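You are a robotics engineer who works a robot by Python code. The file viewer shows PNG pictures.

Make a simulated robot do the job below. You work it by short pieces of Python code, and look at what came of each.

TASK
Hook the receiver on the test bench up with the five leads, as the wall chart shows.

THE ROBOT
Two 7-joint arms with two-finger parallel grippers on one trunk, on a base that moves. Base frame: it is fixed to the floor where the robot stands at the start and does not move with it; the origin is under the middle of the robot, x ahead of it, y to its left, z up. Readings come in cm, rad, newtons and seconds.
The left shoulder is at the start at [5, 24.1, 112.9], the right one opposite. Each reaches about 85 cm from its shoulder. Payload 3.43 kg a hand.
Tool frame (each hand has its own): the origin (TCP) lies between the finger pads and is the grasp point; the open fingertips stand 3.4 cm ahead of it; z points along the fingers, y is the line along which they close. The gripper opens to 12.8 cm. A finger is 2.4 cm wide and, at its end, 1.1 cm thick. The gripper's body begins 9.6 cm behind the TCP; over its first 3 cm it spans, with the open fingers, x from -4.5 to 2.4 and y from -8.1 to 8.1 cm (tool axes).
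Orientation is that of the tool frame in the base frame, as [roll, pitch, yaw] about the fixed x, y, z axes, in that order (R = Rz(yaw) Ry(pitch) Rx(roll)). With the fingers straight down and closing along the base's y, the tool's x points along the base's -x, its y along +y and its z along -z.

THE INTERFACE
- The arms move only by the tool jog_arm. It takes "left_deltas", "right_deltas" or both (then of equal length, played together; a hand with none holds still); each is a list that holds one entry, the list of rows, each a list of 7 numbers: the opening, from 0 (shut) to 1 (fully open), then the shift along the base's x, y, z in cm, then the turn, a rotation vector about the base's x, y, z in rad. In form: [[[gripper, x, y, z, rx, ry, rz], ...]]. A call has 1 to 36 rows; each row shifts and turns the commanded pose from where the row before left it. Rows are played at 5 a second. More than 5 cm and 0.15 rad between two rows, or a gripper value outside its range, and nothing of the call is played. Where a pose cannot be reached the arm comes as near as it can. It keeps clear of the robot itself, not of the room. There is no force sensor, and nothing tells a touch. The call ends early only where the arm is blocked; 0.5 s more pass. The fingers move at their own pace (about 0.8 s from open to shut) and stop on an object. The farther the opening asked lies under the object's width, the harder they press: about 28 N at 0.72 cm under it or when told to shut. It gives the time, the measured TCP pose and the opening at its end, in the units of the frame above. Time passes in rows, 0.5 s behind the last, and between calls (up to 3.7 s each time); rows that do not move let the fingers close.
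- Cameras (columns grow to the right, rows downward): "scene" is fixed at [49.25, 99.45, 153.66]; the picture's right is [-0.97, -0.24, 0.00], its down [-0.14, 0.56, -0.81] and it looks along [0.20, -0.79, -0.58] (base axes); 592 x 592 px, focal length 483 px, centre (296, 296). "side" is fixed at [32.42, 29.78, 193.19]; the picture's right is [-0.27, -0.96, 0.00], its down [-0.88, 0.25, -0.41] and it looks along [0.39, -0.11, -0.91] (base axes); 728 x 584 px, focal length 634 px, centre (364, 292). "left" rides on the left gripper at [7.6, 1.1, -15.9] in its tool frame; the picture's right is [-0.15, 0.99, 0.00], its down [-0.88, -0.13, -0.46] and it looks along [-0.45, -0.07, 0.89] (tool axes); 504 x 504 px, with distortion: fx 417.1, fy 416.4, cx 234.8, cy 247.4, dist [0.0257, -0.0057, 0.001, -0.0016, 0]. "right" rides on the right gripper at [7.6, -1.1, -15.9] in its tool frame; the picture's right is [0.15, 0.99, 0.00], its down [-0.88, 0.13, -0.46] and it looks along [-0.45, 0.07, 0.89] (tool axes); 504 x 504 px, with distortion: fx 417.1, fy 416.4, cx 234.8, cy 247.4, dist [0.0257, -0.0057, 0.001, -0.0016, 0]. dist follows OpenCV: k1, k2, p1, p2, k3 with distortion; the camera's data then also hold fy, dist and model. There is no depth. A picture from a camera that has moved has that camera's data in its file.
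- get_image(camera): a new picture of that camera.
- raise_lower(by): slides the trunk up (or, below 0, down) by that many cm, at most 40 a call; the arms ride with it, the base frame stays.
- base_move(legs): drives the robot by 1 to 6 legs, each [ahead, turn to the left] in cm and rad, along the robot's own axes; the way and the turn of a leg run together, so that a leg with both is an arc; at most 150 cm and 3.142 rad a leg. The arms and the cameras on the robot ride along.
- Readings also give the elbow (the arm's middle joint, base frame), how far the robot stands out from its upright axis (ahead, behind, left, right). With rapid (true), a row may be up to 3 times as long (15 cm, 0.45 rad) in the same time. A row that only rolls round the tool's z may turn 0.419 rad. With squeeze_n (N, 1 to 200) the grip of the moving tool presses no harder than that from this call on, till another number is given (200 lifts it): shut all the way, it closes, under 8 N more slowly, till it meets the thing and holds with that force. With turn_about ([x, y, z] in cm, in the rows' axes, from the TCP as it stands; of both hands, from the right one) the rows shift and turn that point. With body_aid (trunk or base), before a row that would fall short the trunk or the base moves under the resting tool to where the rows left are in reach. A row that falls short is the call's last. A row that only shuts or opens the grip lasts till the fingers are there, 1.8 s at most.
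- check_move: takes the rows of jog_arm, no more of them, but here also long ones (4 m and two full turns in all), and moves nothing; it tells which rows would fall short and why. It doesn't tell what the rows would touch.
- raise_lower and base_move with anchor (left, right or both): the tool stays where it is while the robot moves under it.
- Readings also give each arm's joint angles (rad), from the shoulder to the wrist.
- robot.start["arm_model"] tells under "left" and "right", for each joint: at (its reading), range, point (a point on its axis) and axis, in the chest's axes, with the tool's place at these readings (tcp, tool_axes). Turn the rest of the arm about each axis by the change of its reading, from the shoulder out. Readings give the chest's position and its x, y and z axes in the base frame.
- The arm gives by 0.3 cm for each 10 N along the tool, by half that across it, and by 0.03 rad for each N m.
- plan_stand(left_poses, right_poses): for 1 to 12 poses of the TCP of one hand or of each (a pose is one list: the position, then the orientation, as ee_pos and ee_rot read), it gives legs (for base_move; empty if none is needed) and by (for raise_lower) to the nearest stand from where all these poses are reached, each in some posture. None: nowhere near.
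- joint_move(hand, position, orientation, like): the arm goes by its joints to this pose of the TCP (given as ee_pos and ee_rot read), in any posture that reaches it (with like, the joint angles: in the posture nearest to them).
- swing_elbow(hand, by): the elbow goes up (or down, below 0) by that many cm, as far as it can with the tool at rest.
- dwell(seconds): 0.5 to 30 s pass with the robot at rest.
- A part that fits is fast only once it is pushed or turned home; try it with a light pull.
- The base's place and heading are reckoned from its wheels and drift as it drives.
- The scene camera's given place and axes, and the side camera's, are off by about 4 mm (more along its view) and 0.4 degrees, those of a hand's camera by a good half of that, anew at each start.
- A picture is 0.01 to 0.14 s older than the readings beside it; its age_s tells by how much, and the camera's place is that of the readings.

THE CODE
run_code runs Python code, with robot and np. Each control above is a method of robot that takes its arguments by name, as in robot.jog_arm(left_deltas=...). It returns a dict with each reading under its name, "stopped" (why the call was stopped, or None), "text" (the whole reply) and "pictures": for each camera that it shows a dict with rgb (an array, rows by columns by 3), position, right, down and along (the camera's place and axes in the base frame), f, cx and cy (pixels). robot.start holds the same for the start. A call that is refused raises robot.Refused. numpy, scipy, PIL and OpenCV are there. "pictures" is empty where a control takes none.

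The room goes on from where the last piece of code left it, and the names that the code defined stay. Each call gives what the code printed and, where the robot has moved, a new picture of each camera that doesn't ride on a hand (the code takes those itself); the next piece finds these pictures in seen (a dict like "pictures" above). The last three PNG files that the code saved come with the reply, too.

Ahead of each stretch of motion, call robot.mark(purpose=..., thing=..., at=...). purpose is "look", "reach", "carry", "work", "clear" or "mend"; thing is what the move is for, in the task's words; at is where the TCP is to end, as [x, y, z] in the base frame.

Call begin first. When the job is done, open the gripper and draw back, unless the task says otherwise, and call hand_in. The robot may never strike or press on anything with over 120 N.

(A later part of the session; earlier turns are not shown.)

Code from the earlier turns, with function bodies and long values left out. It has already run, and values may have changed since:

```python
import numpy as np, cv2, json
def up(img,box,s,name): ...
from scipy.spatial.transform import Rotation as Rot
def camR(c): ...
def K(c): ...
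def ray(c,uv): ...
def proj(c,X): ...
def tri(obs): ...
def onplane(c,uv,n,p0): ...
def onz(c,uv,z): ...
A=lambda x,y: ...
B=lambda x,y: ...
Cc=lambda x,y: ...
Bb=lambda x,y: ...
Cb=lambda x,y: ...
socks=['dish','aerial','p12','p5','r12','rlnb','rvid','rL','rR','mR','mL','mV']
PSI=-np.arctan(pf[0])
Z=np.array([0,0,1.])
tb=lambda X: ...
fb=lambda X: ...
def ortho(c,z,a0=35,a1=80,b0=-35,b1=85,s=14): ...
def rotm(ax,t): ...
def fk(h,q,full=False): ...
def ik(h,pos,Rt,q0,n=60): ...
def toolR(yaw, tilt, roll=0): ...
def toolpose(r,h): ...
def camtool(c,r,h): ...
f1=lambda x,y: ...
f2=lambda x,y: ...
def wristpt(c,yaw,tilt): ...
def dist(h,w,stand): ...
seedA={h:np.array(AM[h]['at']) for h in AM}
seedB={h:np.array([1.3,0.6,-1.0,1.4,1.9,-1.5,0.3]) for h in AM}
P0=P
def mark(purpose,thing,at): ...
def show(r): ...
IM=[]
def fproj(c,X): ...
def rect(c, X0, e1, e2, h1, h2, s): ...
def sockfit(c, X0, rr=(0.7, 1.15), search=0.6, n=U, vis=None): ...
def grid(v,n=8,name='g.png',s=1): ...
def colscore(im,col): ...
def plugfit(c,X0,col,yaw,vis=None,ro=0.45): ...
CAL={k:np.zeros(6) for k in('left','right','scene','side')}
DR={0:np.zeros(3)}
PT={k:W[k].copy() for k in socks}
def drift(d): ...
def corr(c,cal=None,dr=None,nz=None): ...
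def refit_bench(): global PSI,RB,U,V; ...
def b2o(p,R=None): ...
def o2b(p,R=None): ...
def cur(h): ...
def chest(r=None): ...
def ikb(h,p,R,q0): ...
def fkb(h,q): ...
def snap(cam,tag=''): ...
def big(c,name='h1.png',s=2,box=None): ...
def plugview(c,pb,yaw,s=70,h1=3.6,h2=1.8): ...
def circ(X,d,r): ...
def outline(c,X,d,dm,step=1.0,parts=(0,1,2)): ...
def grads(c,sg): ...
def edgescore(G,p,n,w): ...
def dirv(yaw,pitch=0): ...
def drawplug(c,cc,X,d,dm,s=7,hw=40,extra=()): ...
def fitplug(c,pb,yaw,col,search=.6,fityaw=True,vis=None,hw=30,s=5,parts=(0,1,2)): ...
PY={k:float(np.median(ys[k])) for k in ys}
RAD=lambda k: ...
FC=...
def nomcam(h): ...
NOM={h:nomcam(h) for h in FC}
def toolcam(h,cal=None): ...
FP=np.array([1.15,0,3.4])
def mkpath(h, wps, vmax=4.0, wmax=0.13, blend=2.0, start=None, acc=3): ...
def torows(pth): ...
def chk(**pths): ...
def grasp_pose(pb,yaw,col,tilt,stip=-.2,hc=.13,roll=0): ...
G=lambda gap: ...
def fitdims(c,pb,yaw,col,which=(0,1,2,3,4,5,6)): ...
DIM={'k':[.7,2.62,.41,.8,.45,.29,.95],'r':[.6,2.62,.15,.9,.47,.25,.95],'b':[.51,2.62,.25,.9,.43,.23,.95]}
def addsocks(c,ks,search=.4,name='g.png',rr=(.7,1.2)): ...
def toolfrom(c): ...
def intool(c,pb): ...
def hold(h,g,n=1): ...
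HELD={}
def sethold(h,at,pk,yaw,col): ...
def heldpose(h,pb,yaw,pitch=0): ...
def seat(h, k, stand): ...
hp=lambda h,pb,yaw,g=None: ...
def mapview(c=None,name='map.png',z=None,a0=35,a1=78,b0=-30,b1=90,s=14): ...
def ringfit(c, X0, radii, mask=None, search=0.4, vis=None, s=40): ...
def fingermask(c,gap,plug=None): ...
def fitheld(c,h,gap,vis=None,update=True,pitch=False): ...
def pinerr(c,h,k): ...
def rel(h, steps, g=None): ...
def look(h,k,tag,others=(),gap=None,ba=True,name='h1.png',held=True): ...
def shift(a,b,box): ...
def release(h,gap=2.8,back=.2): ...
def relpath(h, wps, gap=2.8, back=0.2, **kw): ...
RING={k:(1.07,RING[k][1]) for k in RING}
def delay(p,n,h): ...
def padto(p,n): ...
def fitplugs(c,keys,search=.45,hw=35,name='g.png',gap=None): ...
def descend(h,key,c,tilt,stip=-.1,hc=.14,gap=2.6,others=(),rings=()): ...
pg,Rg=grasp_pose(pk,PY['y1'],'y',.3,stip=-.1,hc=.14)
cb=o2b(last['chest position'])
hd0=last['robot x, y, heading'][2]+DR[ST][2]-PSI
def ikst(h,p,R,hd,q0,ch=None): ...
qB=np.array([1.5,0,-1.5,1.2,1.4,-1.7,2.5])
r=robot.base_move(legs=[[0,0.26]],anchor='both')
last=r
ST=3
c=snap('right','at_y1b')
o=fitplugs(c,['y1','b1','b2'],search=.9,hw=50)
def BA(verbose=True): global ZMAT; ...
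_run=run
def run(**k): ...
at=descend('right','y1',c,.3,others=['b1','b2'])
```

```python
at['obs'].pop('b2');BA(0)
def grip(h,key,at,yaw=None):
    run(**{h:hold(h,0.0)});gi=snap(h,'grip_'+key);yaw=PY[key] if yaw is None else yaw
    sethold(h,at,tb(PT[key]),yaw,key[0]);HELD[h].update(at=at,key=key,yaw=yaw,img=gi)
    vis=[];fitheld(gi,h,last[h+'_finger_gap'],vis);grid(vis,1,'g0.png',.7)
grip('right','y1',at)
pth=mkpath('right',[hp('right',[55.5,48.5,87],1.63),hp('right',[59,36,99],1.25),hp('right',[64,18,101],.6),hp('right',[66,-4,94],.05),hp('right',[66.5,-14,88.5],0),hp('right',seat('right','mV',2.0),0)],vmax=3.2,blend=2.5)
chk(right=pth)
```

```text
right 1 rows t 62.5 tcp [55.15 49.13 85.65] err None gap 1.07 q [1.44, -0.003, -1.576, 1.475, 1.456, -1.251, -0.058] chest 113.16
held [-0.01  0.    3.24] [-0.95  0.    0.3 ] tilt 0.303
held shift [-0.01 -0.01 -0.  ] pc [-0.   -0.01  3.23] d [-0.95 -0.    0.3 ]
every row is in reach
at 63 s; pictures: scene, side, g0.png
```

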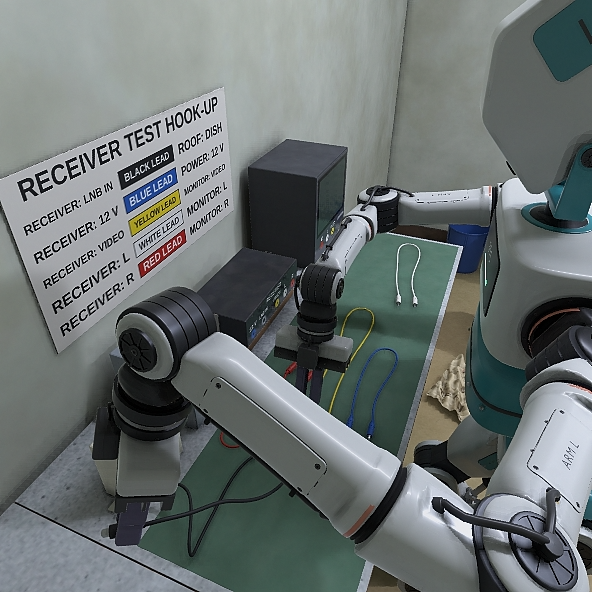

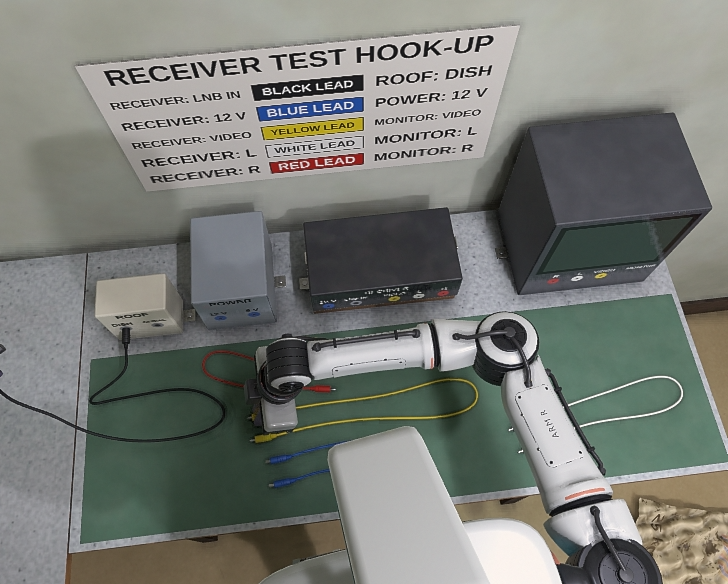

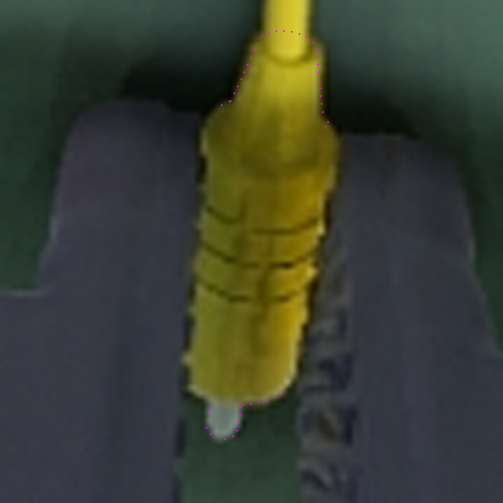

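```python
mark('carry','yellow lead',b2o(pth[1][-1][0]))
run(right=pth)
mapview(snap('side'),b0=-30,b1=95,a0=35,s=13)
def look(h,k,tag,others=(),gap=None,ba=True,name='h1.png',held=True,search=.4,refit=True):
    c=snap(h,tag);gap=gap or last[h+'_finger_gap'];vis=[]
    if held and refit: fitheld(c,h,gap,None,update=False)
    m=fingermask(c,gap,HELD[h] if held else None)
    for j in others:
        uv,x=ringfit(c,PT[j],RING[j],m,vis=vis,search=search);c['obs'][j]=uv;print(j,'ring off',x,uv)
    if vis: grid(vis,len(vis),'g.png',.8)
    if ba and c['obs']: BA(1)
    if held:
        if 'at' in HELD[h]: reheld(h)
        c['pe']=pinerr(c,h,k)
    big(c,name,3,(40,140,440,360));return c
def reheld(h):
    # keep the plug's height in the hand in step with the newest calibration
    Hh=HELD[h];ct=toolcam(h)
    p,R=toolfrom(Hh['at']);pc=R.T@(tb(PT[Hh['key']])-p);n=np.cross(Hh['d'],[0,1,0]);n/=np.linalg.norm(n)
    o,d=ray(ct,Hh['uv']);Hh['pc']=o+d*((pc-o)@n+Hh.get('dn',0))/(d@n)
_fitheld=fitheld
def fitheld(c,h,gap,vis=None,update=True):
    _fitheld(c,h,gap,vis,update)
    if update: HELD[h]['uv']=fproj(toolcam(h),HELD[h]['pc'])
HELD['right']['uv']=fproj(toolcam('right'),HELD['right']['pc'])
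c=look('right','mV','pre_mV',['mV','mL','mR'],ba=False,search=.6)
```

```text
right 27 rows t 68.4 tcp [ 67.15 -14.68  90.52] err [-0.18 -0.08 -0.02 -3.48  6.14 11.1 ] gap 1.07 q [1.421, 1.47, -1.412, 1.721, 1.454, -1.302, 0.349] chest 113.18
held shift [-0.01 -0.    0.02] pc [ 0.   -0.01  3.23] d [-0.95  0.01  0.3 ]
mV ring off [-0.03 -0.21] [224.68 269.79]
mL ring off [ 0.01 -0.2 ] [301.96 280.39]
mR ring off [ 0.02 -0.19] [377.15 290.67]
pin tip minus socket [-2.   -0.19 -0.1 ] axis yaw,pitch [ 0.01 -0.  ]
at 68 s; pictures: scene, side, map.png, g.png, h1.png
```

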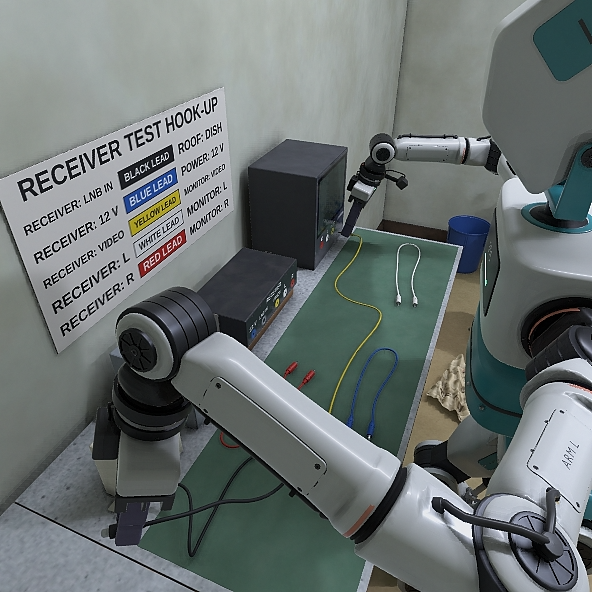

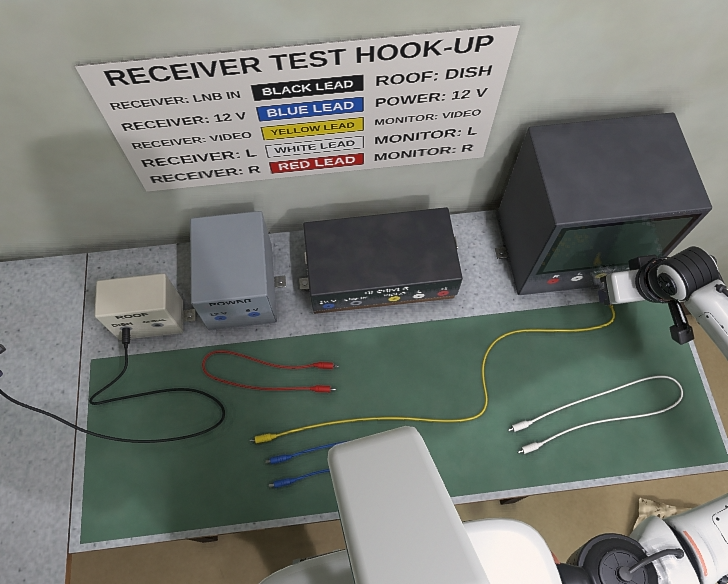

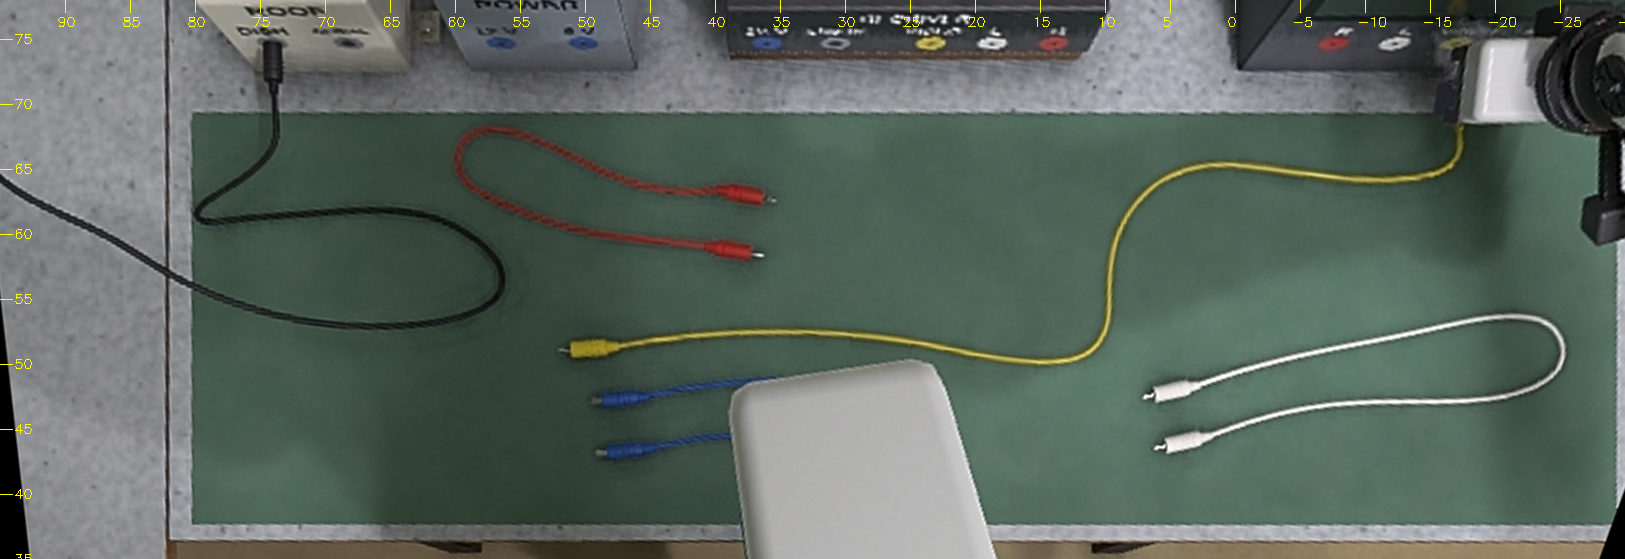

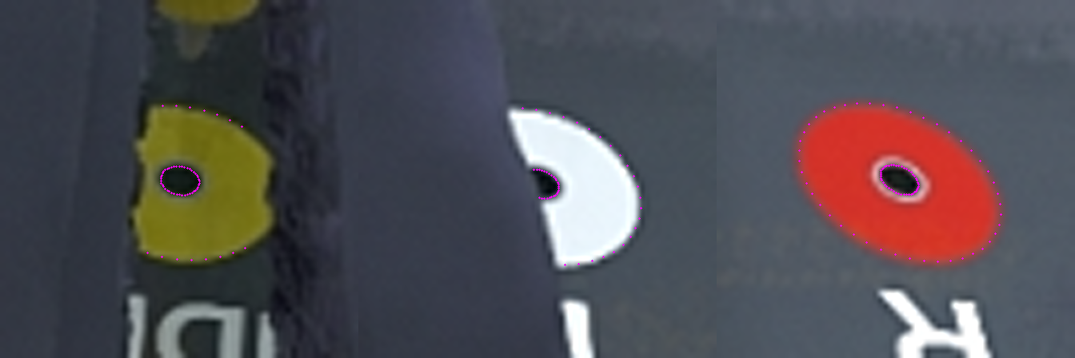

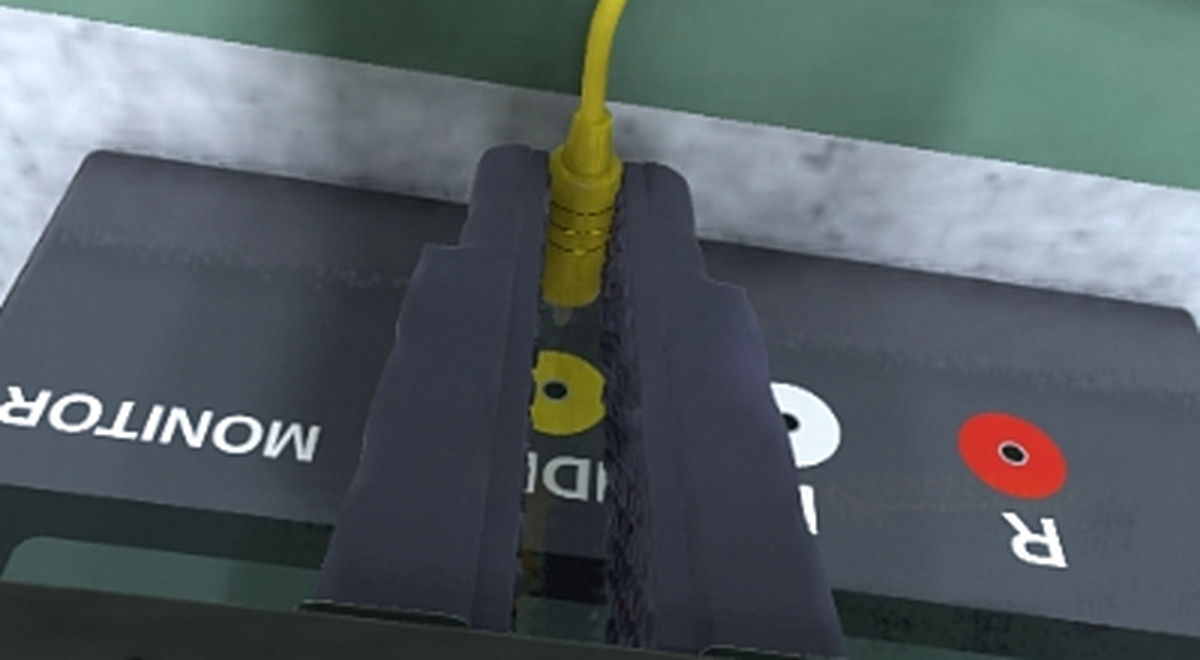

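```python
BA(1);reheld('right');e=pinerr(c,'right','mV');print(HELD['right']['pc'],[tb(PT[k]) for k in('mV','mL','mR')])
def approach(h,c,k,stand,n=3):
    Hh=HELD[h];p,R=toolfrom(c);pt,Rt=heldpose(h,seat(h,k,stand),0)
    dp=pt-p;dr=Rot.from_matrix(Rt@R.T).as_rotvec();print('move',dp,dr*1000)
    w=np.array([.3,.45,.25]) if n==3 else np.ones(n)/n;wl=np.array([.5,.4,.1]) if n==3 else w
    return [(dp[0]*a,dp[1]*b,dp[2]*b,*(dr*b)) for a,b in zip(w,wl)]
mark('work','yellow lead',b2o(heldpose('right',seat('right','mV',-.8),0)[0]))
run(right=rel('right',approach('right',c,'mV',.3)+[(0,0,0)]))
c=look('right','mV','in_mV1',['mL','mR'])
```

```text
right pre_mV 3 worst mR 0.1 nz [ 0.01  0.    0.03  0.06 -0.12  0.01]
cal [ 0.18  0.09 -0.73] [ 0.24 -0.12 -0.44] drift [-0.42  0.41  7.05] ZMAT 81.97 zsock 87.44
pin tip minus socket [-1.82 -0.16 -0.06] axis yaw,pitch [ 0.01 -0.  ]
[-0.01 -0.01  3.23] [array([ 72.5 , -14.57,  87.44]), array([ 72.5 , -10.07,  87.44]), array([72.5 , -5.59, 87.44])]
move [1.51 0.18 0.04] [  3.19  -4.21 -10.31]
right 4 rows t 69.4 tcp [ 68.92 -14.58  90.55] err None gap 1.07 q [1.431, 1.428, -1.429, 1.67, 1.445, -1.288, 0.358] chest 113.53
held shift [-0.   -0.01  0.01] pc [-0.   -0.02  3.23] d [-0.95  0.    0.3 ]
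mL ring off [0.21 0.04] [308.01 260.31]
mR ring off [0.25 0.04] [387.4  270.43]
right in_mV1 2 worst mR 0.7 nz [ 0.01 -0.13 -0.05 -0.42  0.12 -0.3 ]
cal [ 0.18  0.08 -0.71] [ 0.22 -0.13 -0.41] drift [-0.44  0.38  6.37] ZMAT 81.95 zsock 87.43
pin tip minus socket [-0.29 -0.08  0.  ] axis yaw,pitch [-0.  0.]
at 69 s; pictures: scene, side, g.png, h1.png
```

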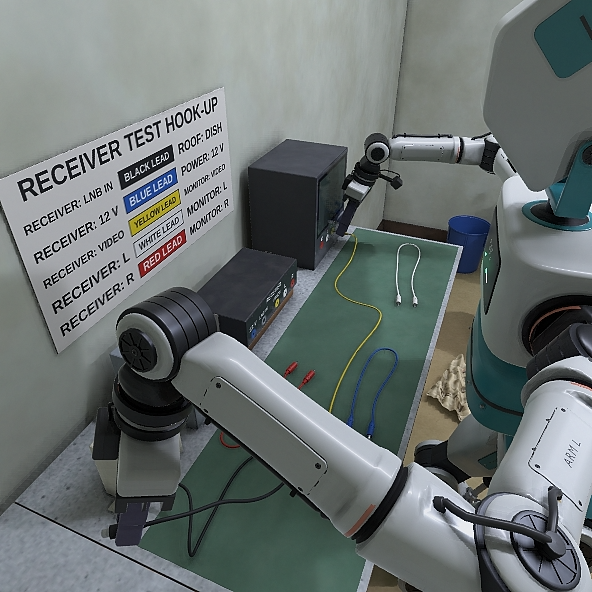

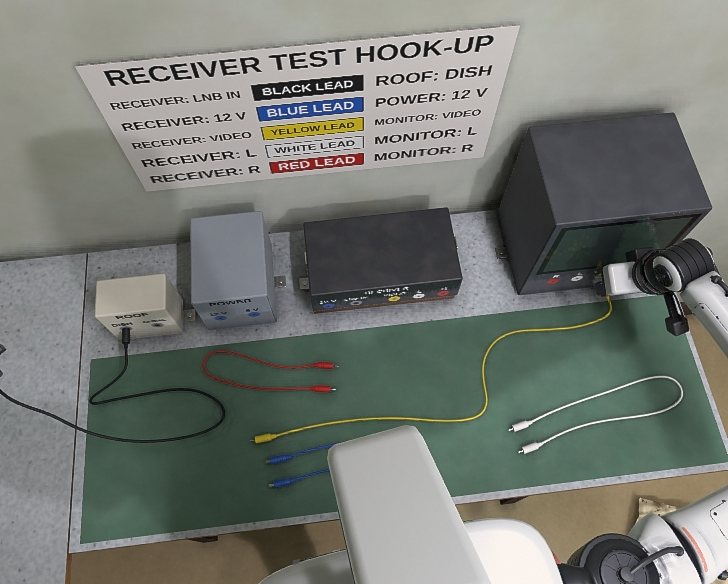

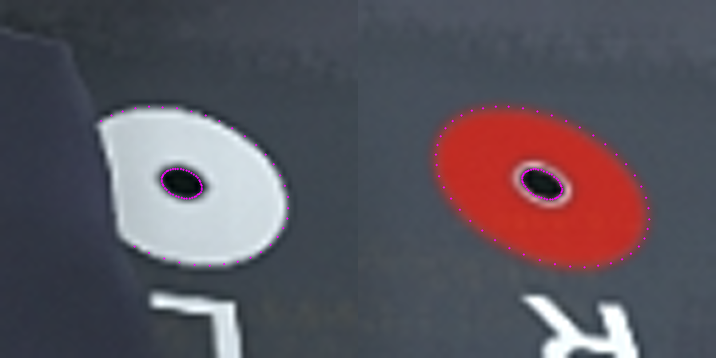

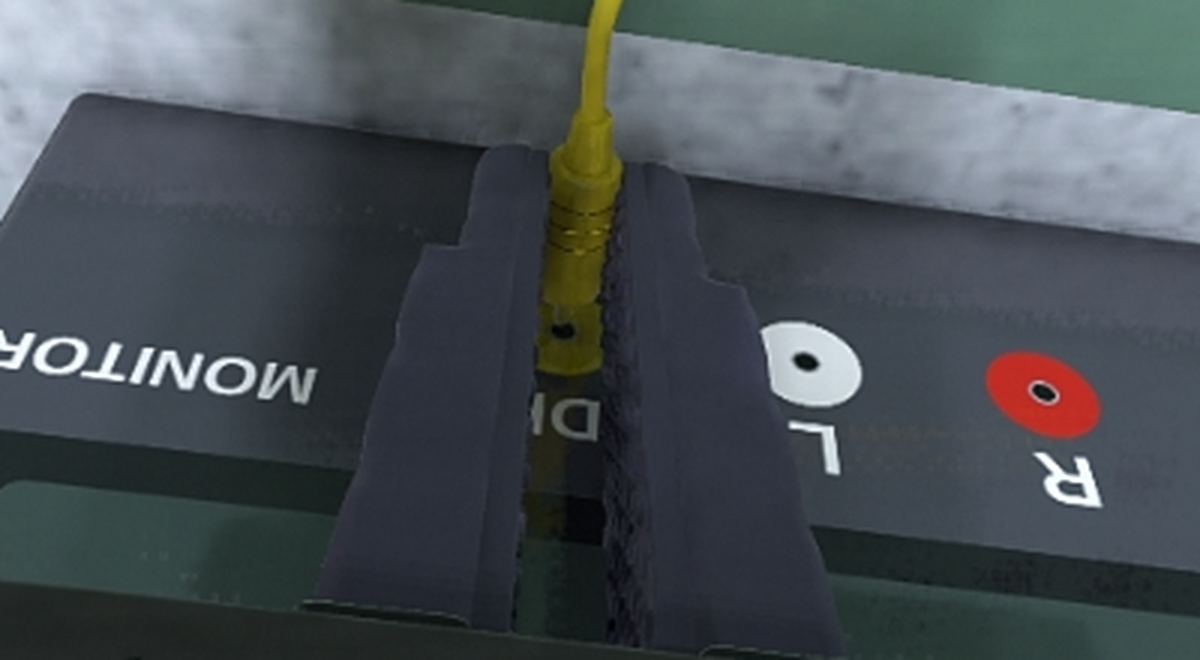

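```python
def push(h,k,c,over=.55):
    e=c['pe'];dm=DIM[HELD[h]['col']];tot=-e[0]+dm[3]-.1+over;n=int(np.ceil((tot-.15)/.3))
    first=min(.5*-e[0],.5);steps=[(first,-e[1],-e[2])]+[((tot-first)/n,0,0)]*n+[(0,0,0)]
    run(**{h:rel(h,steps)});HELD[h]['cmd']=e[0]+tot
push('right','mV',c)
c=look('right','mV','in_mV2',['mL','mR'],ba=True);cpush=c
```

```text
right 7 rows t 70.9 tcp [ 70.06 -14.46  90.6 ] err None gap 1.07 q [1.435, 1.375, -1.421, 1.607, 1.447, -1.311, 0.346] chest 113.44
held shift [-0.02 -0.01  0.01] pc [-0.   -0.02  3.26] d [-0.95  0.    0.3 ]
mL ring off [-0.01 -0.07] [311.97 244.49]
mR ring off [ 0.04 -0.08] [394.12 254.92]
right in_mV2 2 worst mL 0.8 nz [ 0.05  0.   -0.   -0.05 -0.08 -0.3 ]
cal [ 0.18  0.08 -0.7 ] [ 0.23 -0.13 -0.4 ] drift [-0.43  0.38  6.63] ZMAT 81.95 zsock 87.43
pin tip minus socket [ 0.78 -0.04  0.15] axis yaw,pitch [-0.01 -0.01]
at 71 s; pictures: scene, side, g.png, h1.png
```

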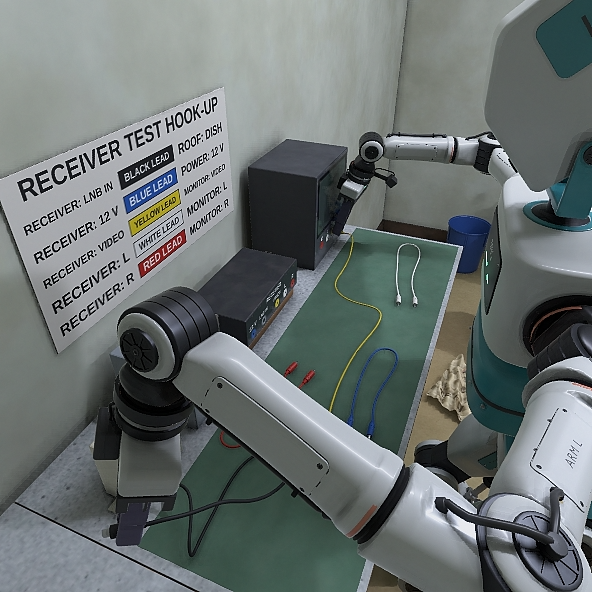

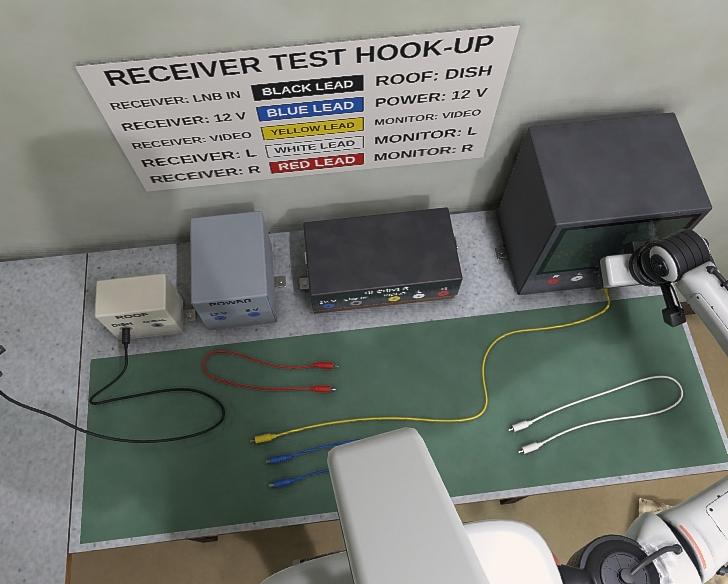

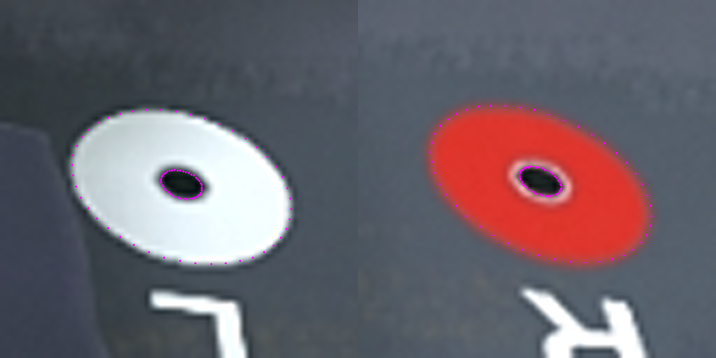

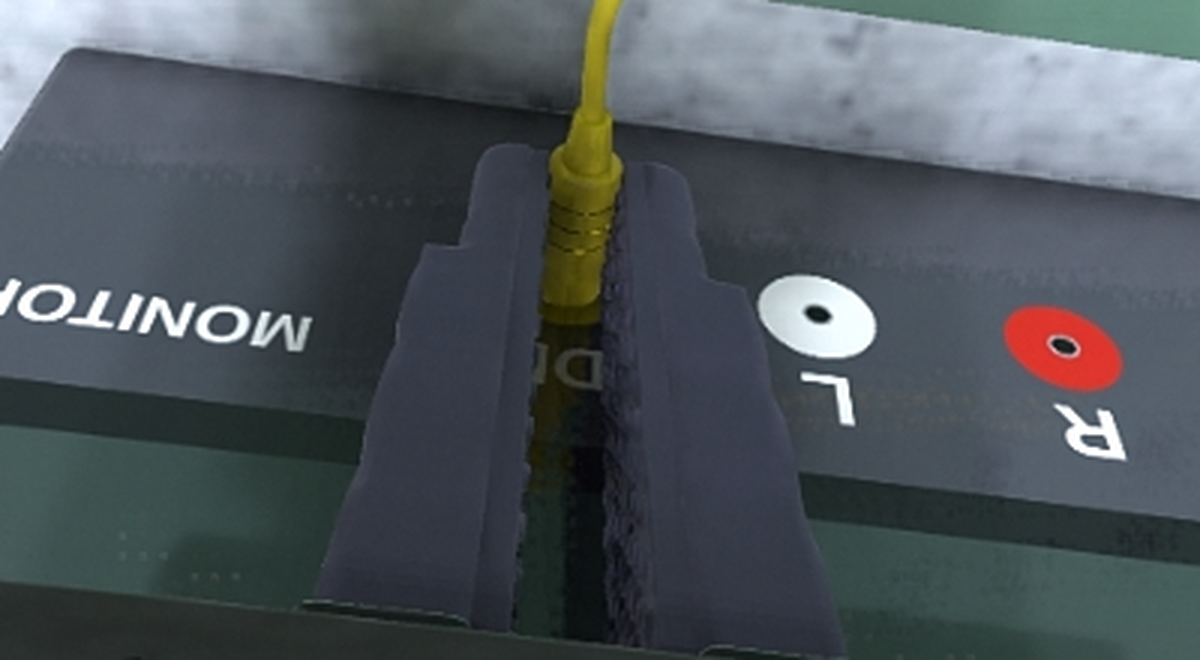

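```python
def depth(c,h,k):
    Hh=HELD[h];dm=DIM[Hh['col']];cc=corr(c,nz=c.get('nz'));X=tb(onz(cc,Hh['uv'],PT[k][2]));return X[0]+dm[1]/2+dm[3]-tb(PT[k])[0]
def pull(h,k,others,cpush,amt=.25):
    d0=depth(cpush,h,k);back=HELD[h]['cmd']-d0+amt;print('depth pressed',round(d0,2),'of',DIM[HELD[h]['col']][3],'back',round(back,2))
    run(**{h:rel(h,[(-back*.6,0,0),(-back*.4,0,0),(0,0,0)])})
    c=look(h,k,'pull_'+k,others);print('depth pulled',round(depth(c,h,k),2),'px',[c['obs'][j]-cpush['obs'][j] for j in others]);return c
c=pull('right','mV',['mL','mR'],cpush)
```

```text
depth pressed 0.92 of 0.9 back 0.68
right 3 rows t 71.6 tcp [ 70.04 -14.45  90.57] err None gap 1.07 q [1.429, 1.393, -1.419, 1.632, 1.436, -1.297, 0.358] chest 113.41
held shift [-0.01 -0.01  0.01] pc [-0.01 -0.02  3.26] d [-0.95  0.    0.3 ]
mL ring off [ 0.08 -0.13] [311.92 244.6 ]
mR ring off [ 0.12 -0.14] [394.22 255.2 ]
right pull_mV 2 worst mR 0.4 nz [ 0.06 -0.04  0.02 -0.08 -0.14 -0.32]
cal [ 0.18  0.08 -0.7 ] [ 0.23 -0.13 -0.39] drift [-0.42  0.37  6.87] ZMAT 81.95 zsock 87.42
pin tip minus socket [ 0.83 -0.02  0.1 ] axis yaw,pitch [-0.01  0.  ]
depth pulled 0.91 px [array([-0.05,  0.11]), array([0.1 , 0.27])]
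at 72 s; pictures: scene, side, g.png, h1.png
```

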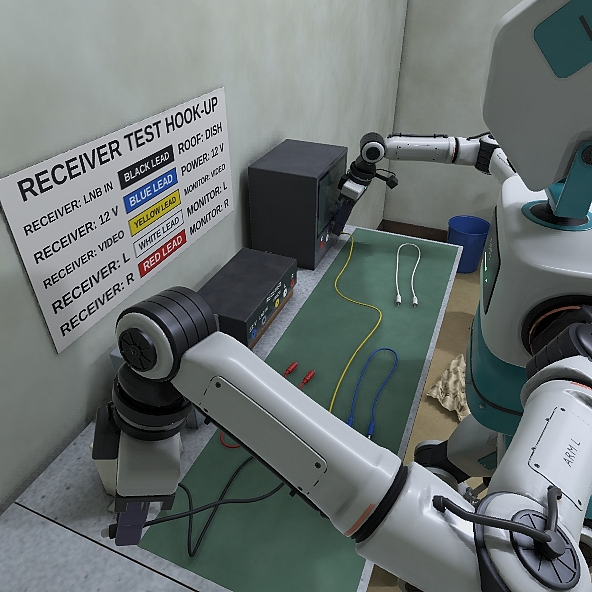

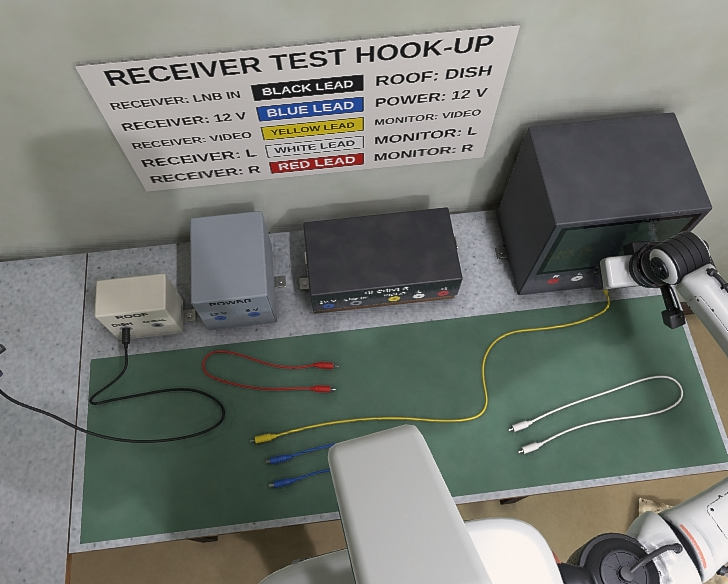

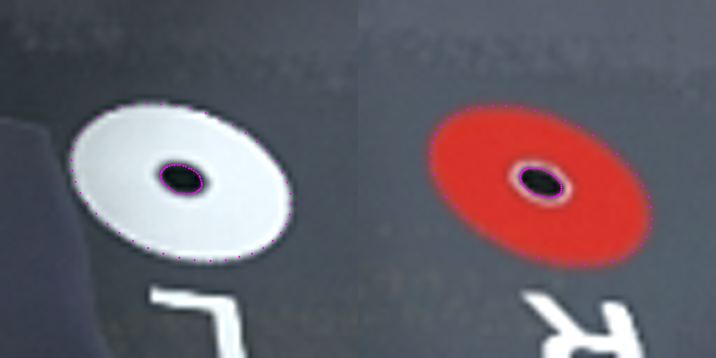

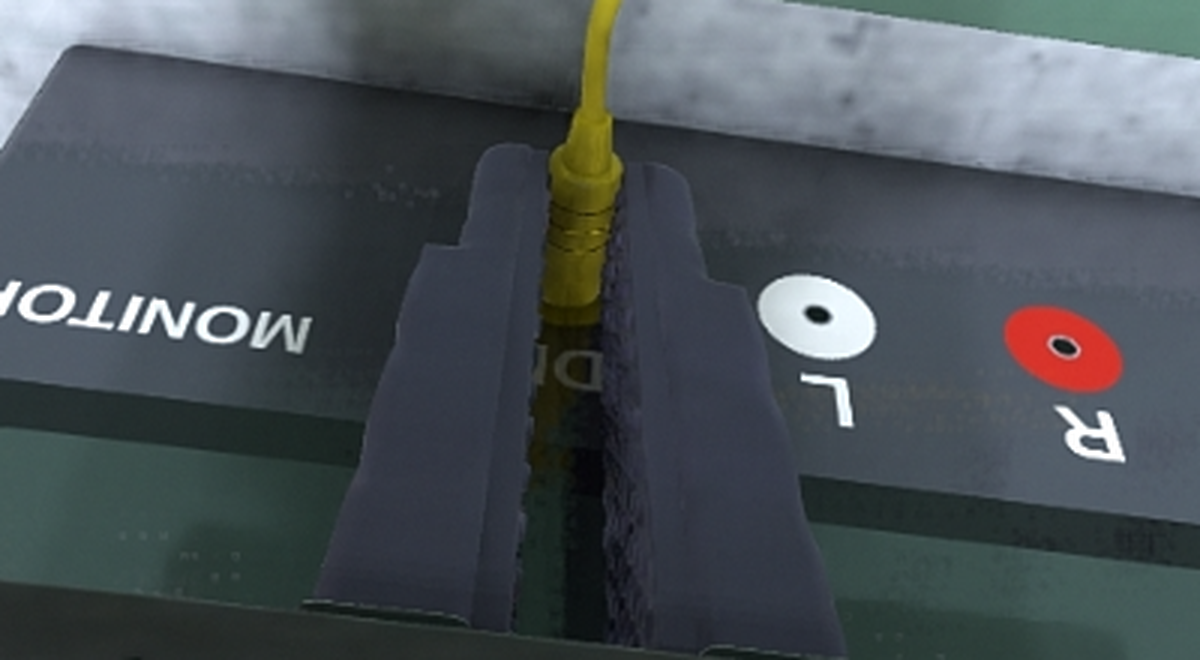

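```python
sd=snap('side');vis=[]
PT['rn2']=PT['rn'].copy();PY['rn2']=PY['rn']
for k in('rn2','rf'):
    p,y,uv=fitplug(sd,tb(PT[k]),PY[k],'r',search=.9,vis=vis,hw=22,s=8);print(k,p,y,tb(PT[k]))
    if k=='rn2': PT[k]=fb(p);PY[k]=y
grid(vis,2,'g.png')
p0,R0=cur('right')
for yaw in(-1.66,-1.6,-1.54):
    pg,Rg=grasp_pose(tb(PT['rn2']),yaw,'r',.3,stip=-.15);pre=pg-Rg[:,2]*6
    r0,pth=relpath('right',[(p0-R0[:,2]*5,None,None),(np.array([62,2,97.]),toolR(-.3,.3),None),(pre+[-.5,-6,4],toolR(yaw+.15,.3),None),(pre,Rg,None),(pg,Rg,None)],gap=2.6,blend=3)
    print(yaw,len(pth[1]));chk(right=pth)
```

```text
rn2 [58.66 38.59 82.55] -1.7421965984752548 [59.05 38.44 82.55]
rf [62.95 37.63 82.54] -1.7590138057498566 [62.97 37.71 82.54]
-1.66 21
every row is in reach
-1.6 20
every row is in reach
-1.54 20
every row is in reach
at 72 s; pictures: scene, side, g.png
```

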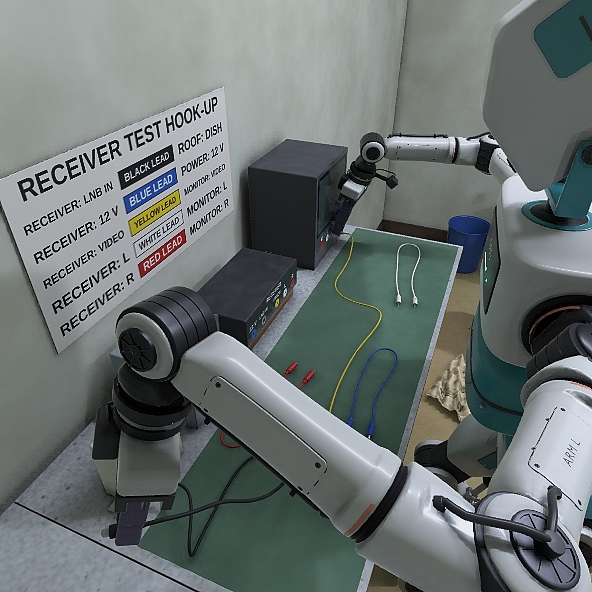

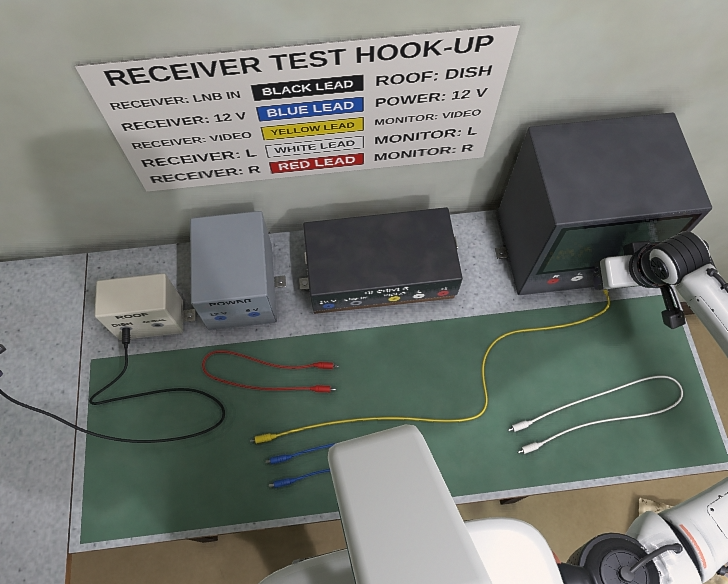

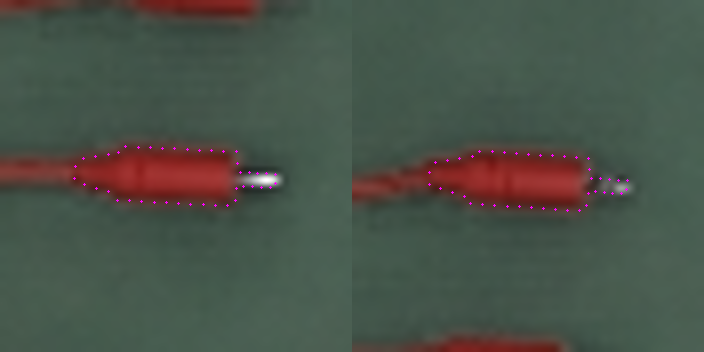

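```python
def ok(**pths):
    r=robot.check_move(**{h+'_deltas':[torows(p)] for h,p in pths.items()});return 'every row' in r['text']
for yaw in(-1.742,-1.7,-1.66):
    pg,Rg=grasp_pose(tb(PT['rn2']),yaw,'r',.3,stip=-.15);pre=pg-Rg[:,2]*6
    wps=[(p0-R0[:,2]*5,None,None),(np.array([62,2,97.]),toolR(-.3,.3),None),(pre+[-.5,-6,4],toolR(yaw+.15,.3),None),(pre,Rg,None)]
    r0,pth=relpath('right',wps+[(pg,Rg,None)],gap=2.6,blend=3)
    if ok(right=pth): break
print(yaw);yawh=yaw
r0,pth=relpath('right',wps,gap=2.6,blend=3)
def letgo(h,thing,r0,pth,nxt,at,purpose='reach'):
    p0,R0=cur(h);mark('clear',thing,b2o(p0-R0[:,2]*5));run(**{h:r0},verbose=False)
    c=snap(h,'rel');big(c,'g0.png',3,(110,150,360,340))
    mark(purpose,nxt,b2o(at));run(**{h:pth});return c
relV=letgo('right','yellow lead',r0,pth,'red lead',pg)
c=snap('right','pre_rn');big(c,'h1.png',1.5);o=fitplugs(c,['rn2','rf'])
```

```text
-1.66
right 19 rows t 76.9 tcp [58.97 41.65 91.53] err [ 0.05  0.14  0.12 -3.73 -7.9  -0.29] gap 2.59 q [1.787, -0.284, -1.859, 1.026, 1.887, -1.689, 3.009] chest 112.96
rn2 [58.67 38.6  82.55] -1.729 was [58.66 38.59 82.55] -1.742
rf [62.95 37.72 82.54] -1.76 was [62.97 37.71 82.54] -1.737
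at 77 s; pictures: scene, side, g0.png, h1.png, g.png
```

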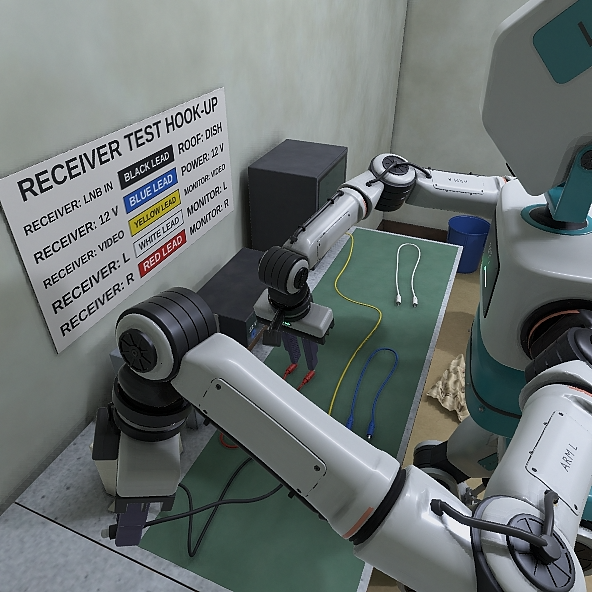

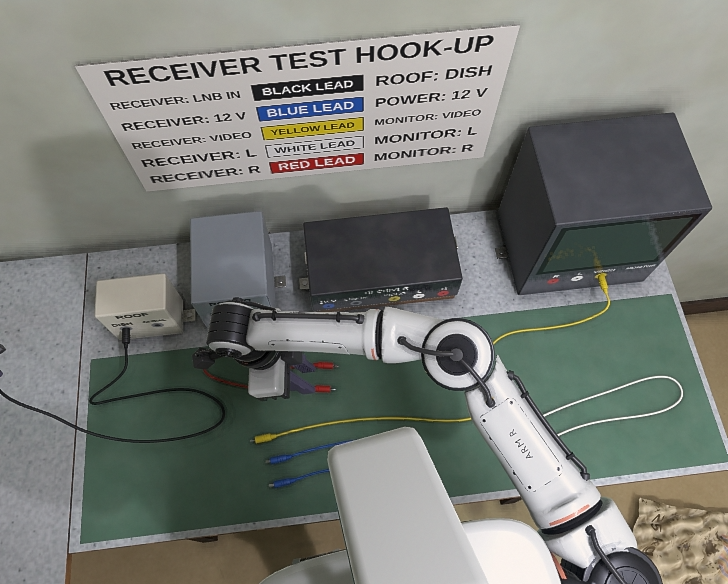

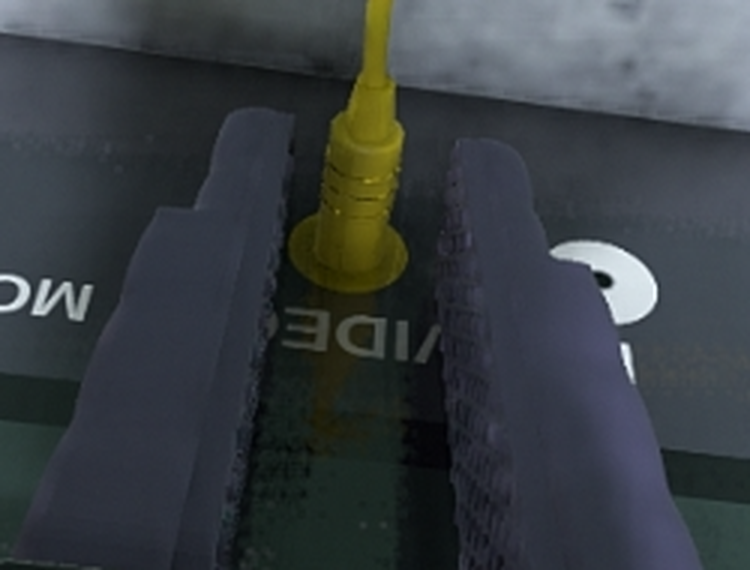

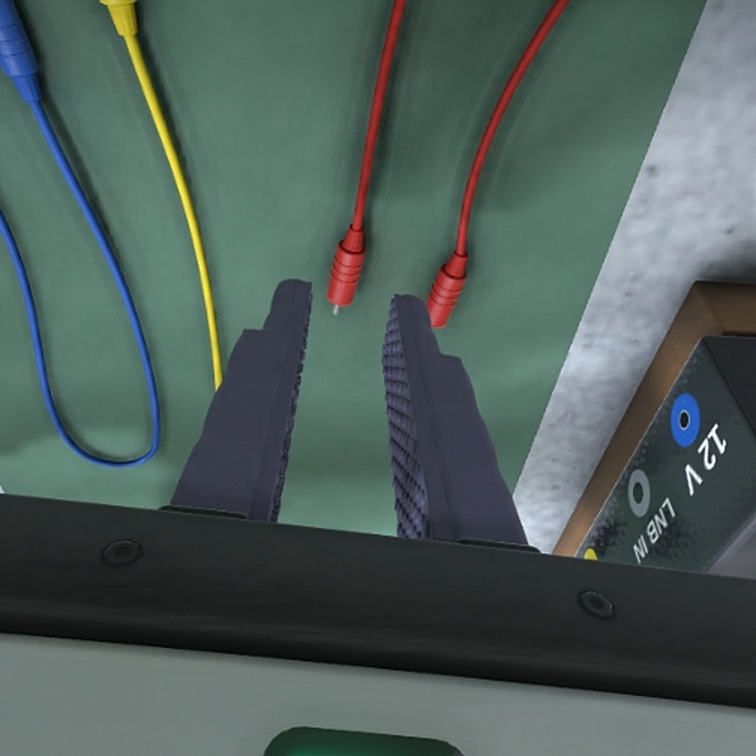

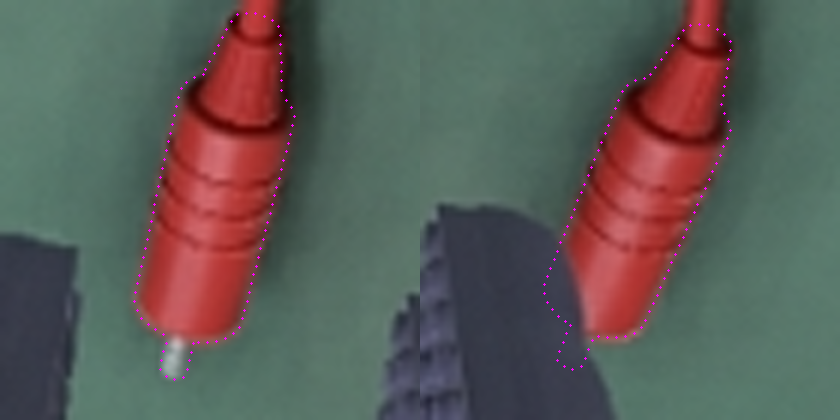

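```python
c['obs']['rn2']=o['rn2'][2];PY['rn2']=o['rn2'][1];m=fingermask(c,2.6);vis=[]
for j in('r12','rlnb'):
    c['obs'][j],x=ringfit(c,PT[j],RING[j],m,vis=vis);print(j,x)
grid(vis,2,'g0.png',.8)
BA(1)
def descend(h,key,c,tilt,stip=-.15,hc=.14,gap=2.6,others=(),rings=(),yaw=None):
    pk=tb(PT[key]);pg,Rg=grasp_pose(pk,PY[key] if yaw is None else yaw,key[0],tilt,stip=stip,hc=hc)
    pth=mkpath(h,[(pg,Rg,G(gap))],vmax=2,start=toolfrom(c))
    if not ok(**{h:pth}): chk(**{h:pth});return None
    run(**{h:pth})
    a=snap(h,'at_'+key);o=fitplugs(a,[key]+list(others),search=.3,hw=50)
    for k in o:a['obs'][k]=o[k][2]
    m=fingermask(a,gap)
    for j in rings: a['obs'][j],x=ringfit(a,PT[j],RING[j],m)
    BA(1);print('in tool',intool(a,tb(PT[key])),'wanted',Rg.T@(pk-pg));big(a,'h1.png',1.5);return a
at=descend('right','rn2',c,.3,yaw=-1.64)
```

```text
r12 [-0.13 -0.14]
rlnb [-0.14 -0.15]
right pre_rn 3 worst rlnb 0.4 nz [ 0.04  0.    0.04 -0.35 -0.3   0.21]
cal [ 0.17  0.08 -0.71] [ 0.23 -0.13 -0.41] drift [-0.39  0.38  6.71] ZMAT 81.96 zsock 87.43
right 5 rows t 78.3 tcp [58.81 39.59 85.68] err [-0.02 -0.16 -0.01  1.83 -2.61  2.72] gap 2.59 q [1.758, -0.241, -2.005, 1.138, 1.915, -1.524, 3.019] chest 113.03
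rn2 [58.59 38.5  82.55] -1.731 was [58.75 38.6  82.55] -1.729
right at_rn2 1 worst rn2 0.4 nz [ 0.1   0.02 -0.02  0.05 -0.16  0.04]
cal [ 0.17  0.08 -0.72] [ 0.24 -0.14 -0.43] drift [-0.37  0.39  6.69] ZMAT 81.96 zsock 87.44
in tool [ 0.04 -0.08  3.41] wanted [-0.18 -0.    3.34]
at 78 s; pictures: scene, side, g0.png, g.png, h1.png
```

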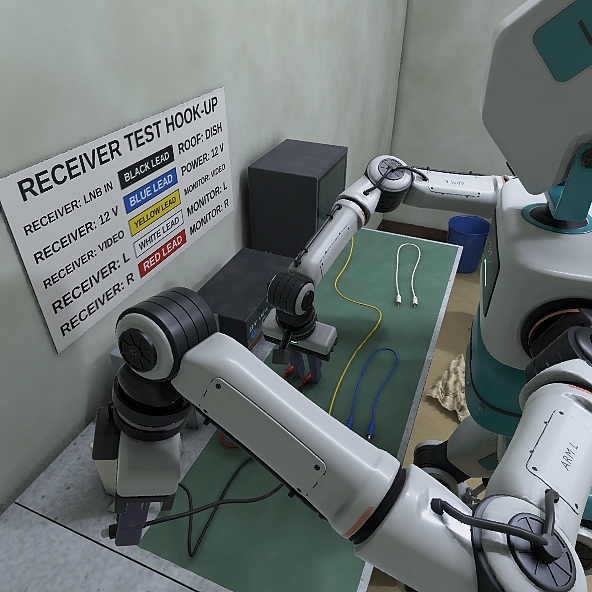

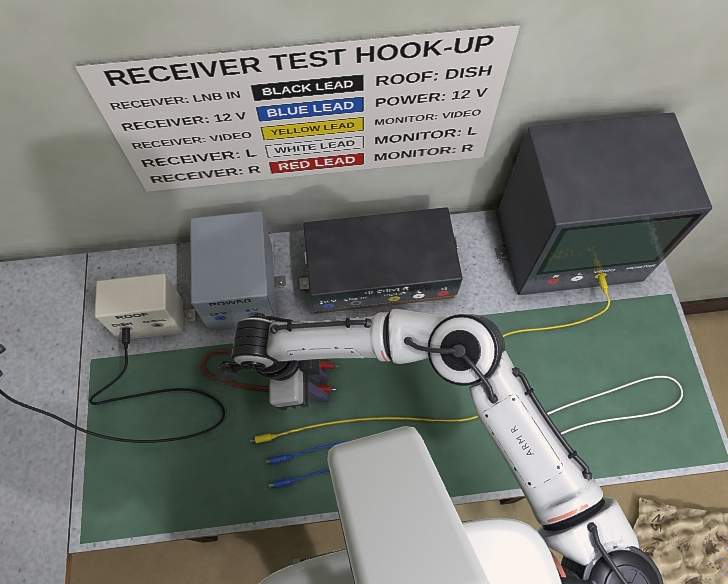

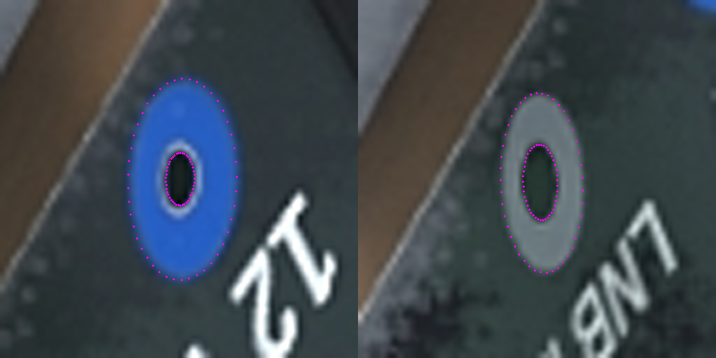

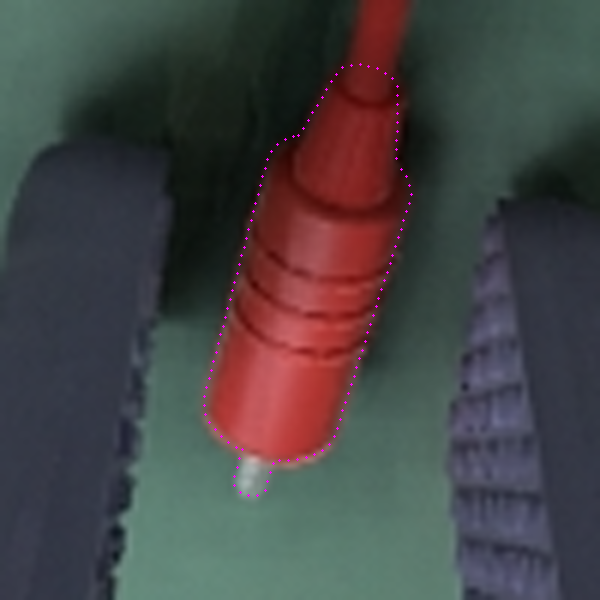

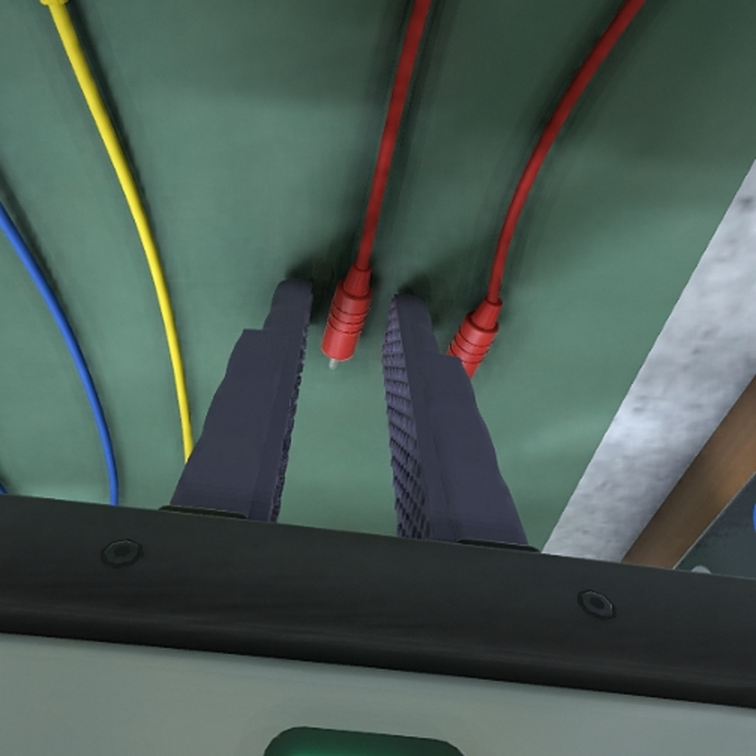

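```python
def trim(h,key,at,want,gap=2.6):
    p,R=toolfrom(at);d=R@(intool(at,tb(PT[key]))-np.array(want));print('trim',d)
    run(**{h:rel(h,[tuple(d),(0,0,0)])});a=snap(h,'at_'+key);o=fitplugs(a,[key],search=.3,hw=50);a['obs'][key]=o[key][2];BA(1);print('in tool',intool(a,tb(PT[key])));return a
at=trim('right','rn2',at,(-.15,0,3.32))
grip('right','rn2',at,yaw=-1.64)
pth=mkpath('right',[hp('right',[58.5,37.5,86.5],-1.58),hp('right',[58,26,90],-1.35),hp('right',[59.5,6,90.5],-.75),hp('right',[64.5,-4.5,88.5],-.1),hp('right',seat('right','mR',1.5)+[0,0,.05],0)],vmax=3.0,blend=2.5)
chk(right=pth)
```

```text
trim [-0.07  0.17 -0.14]
right 2 rows t 78.9 tcp [58.67 39.83 85.63] err None gap 2.59 q [1.752, -0.251, -2.004, 1.127, 1.915, -1.527, 3.018] chest 113.03
rn2 [58.7  38.65 82.56] -1.735 was [58.71 38.59 82.56] -1.729
right at_rn2 1 worst rn2 0.2 nz [ 0.   -0.03  0.02 -0.07 -0.    0.01]
cal [ 0.17  0.07 -0.72] [ 0.24 -0.14 -0.43] drift [-0.38  0.39  6.62] ZMAT 81.95 zsock 87.43
in tool [-0.27  0.02  3.48]
right 1 rows t 79.7 tcp [58.66 39.82 85.62] err None gap 1.07 q [1.752, -0.251, -2.004, 1.127, 1.915, -1.527, 3.018] chest 113.03
held [-0.27  0.    3.48] [-0.96  0.    0.3 ] tilt 0.3
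held shift [ 0.01 -0.    0.02] pc [-0.28 -0.    3.48] d [-0.95  0.01  0.29]
every row is in reach
at 80 s; pictures: scene, side, g.png, g0.png
```

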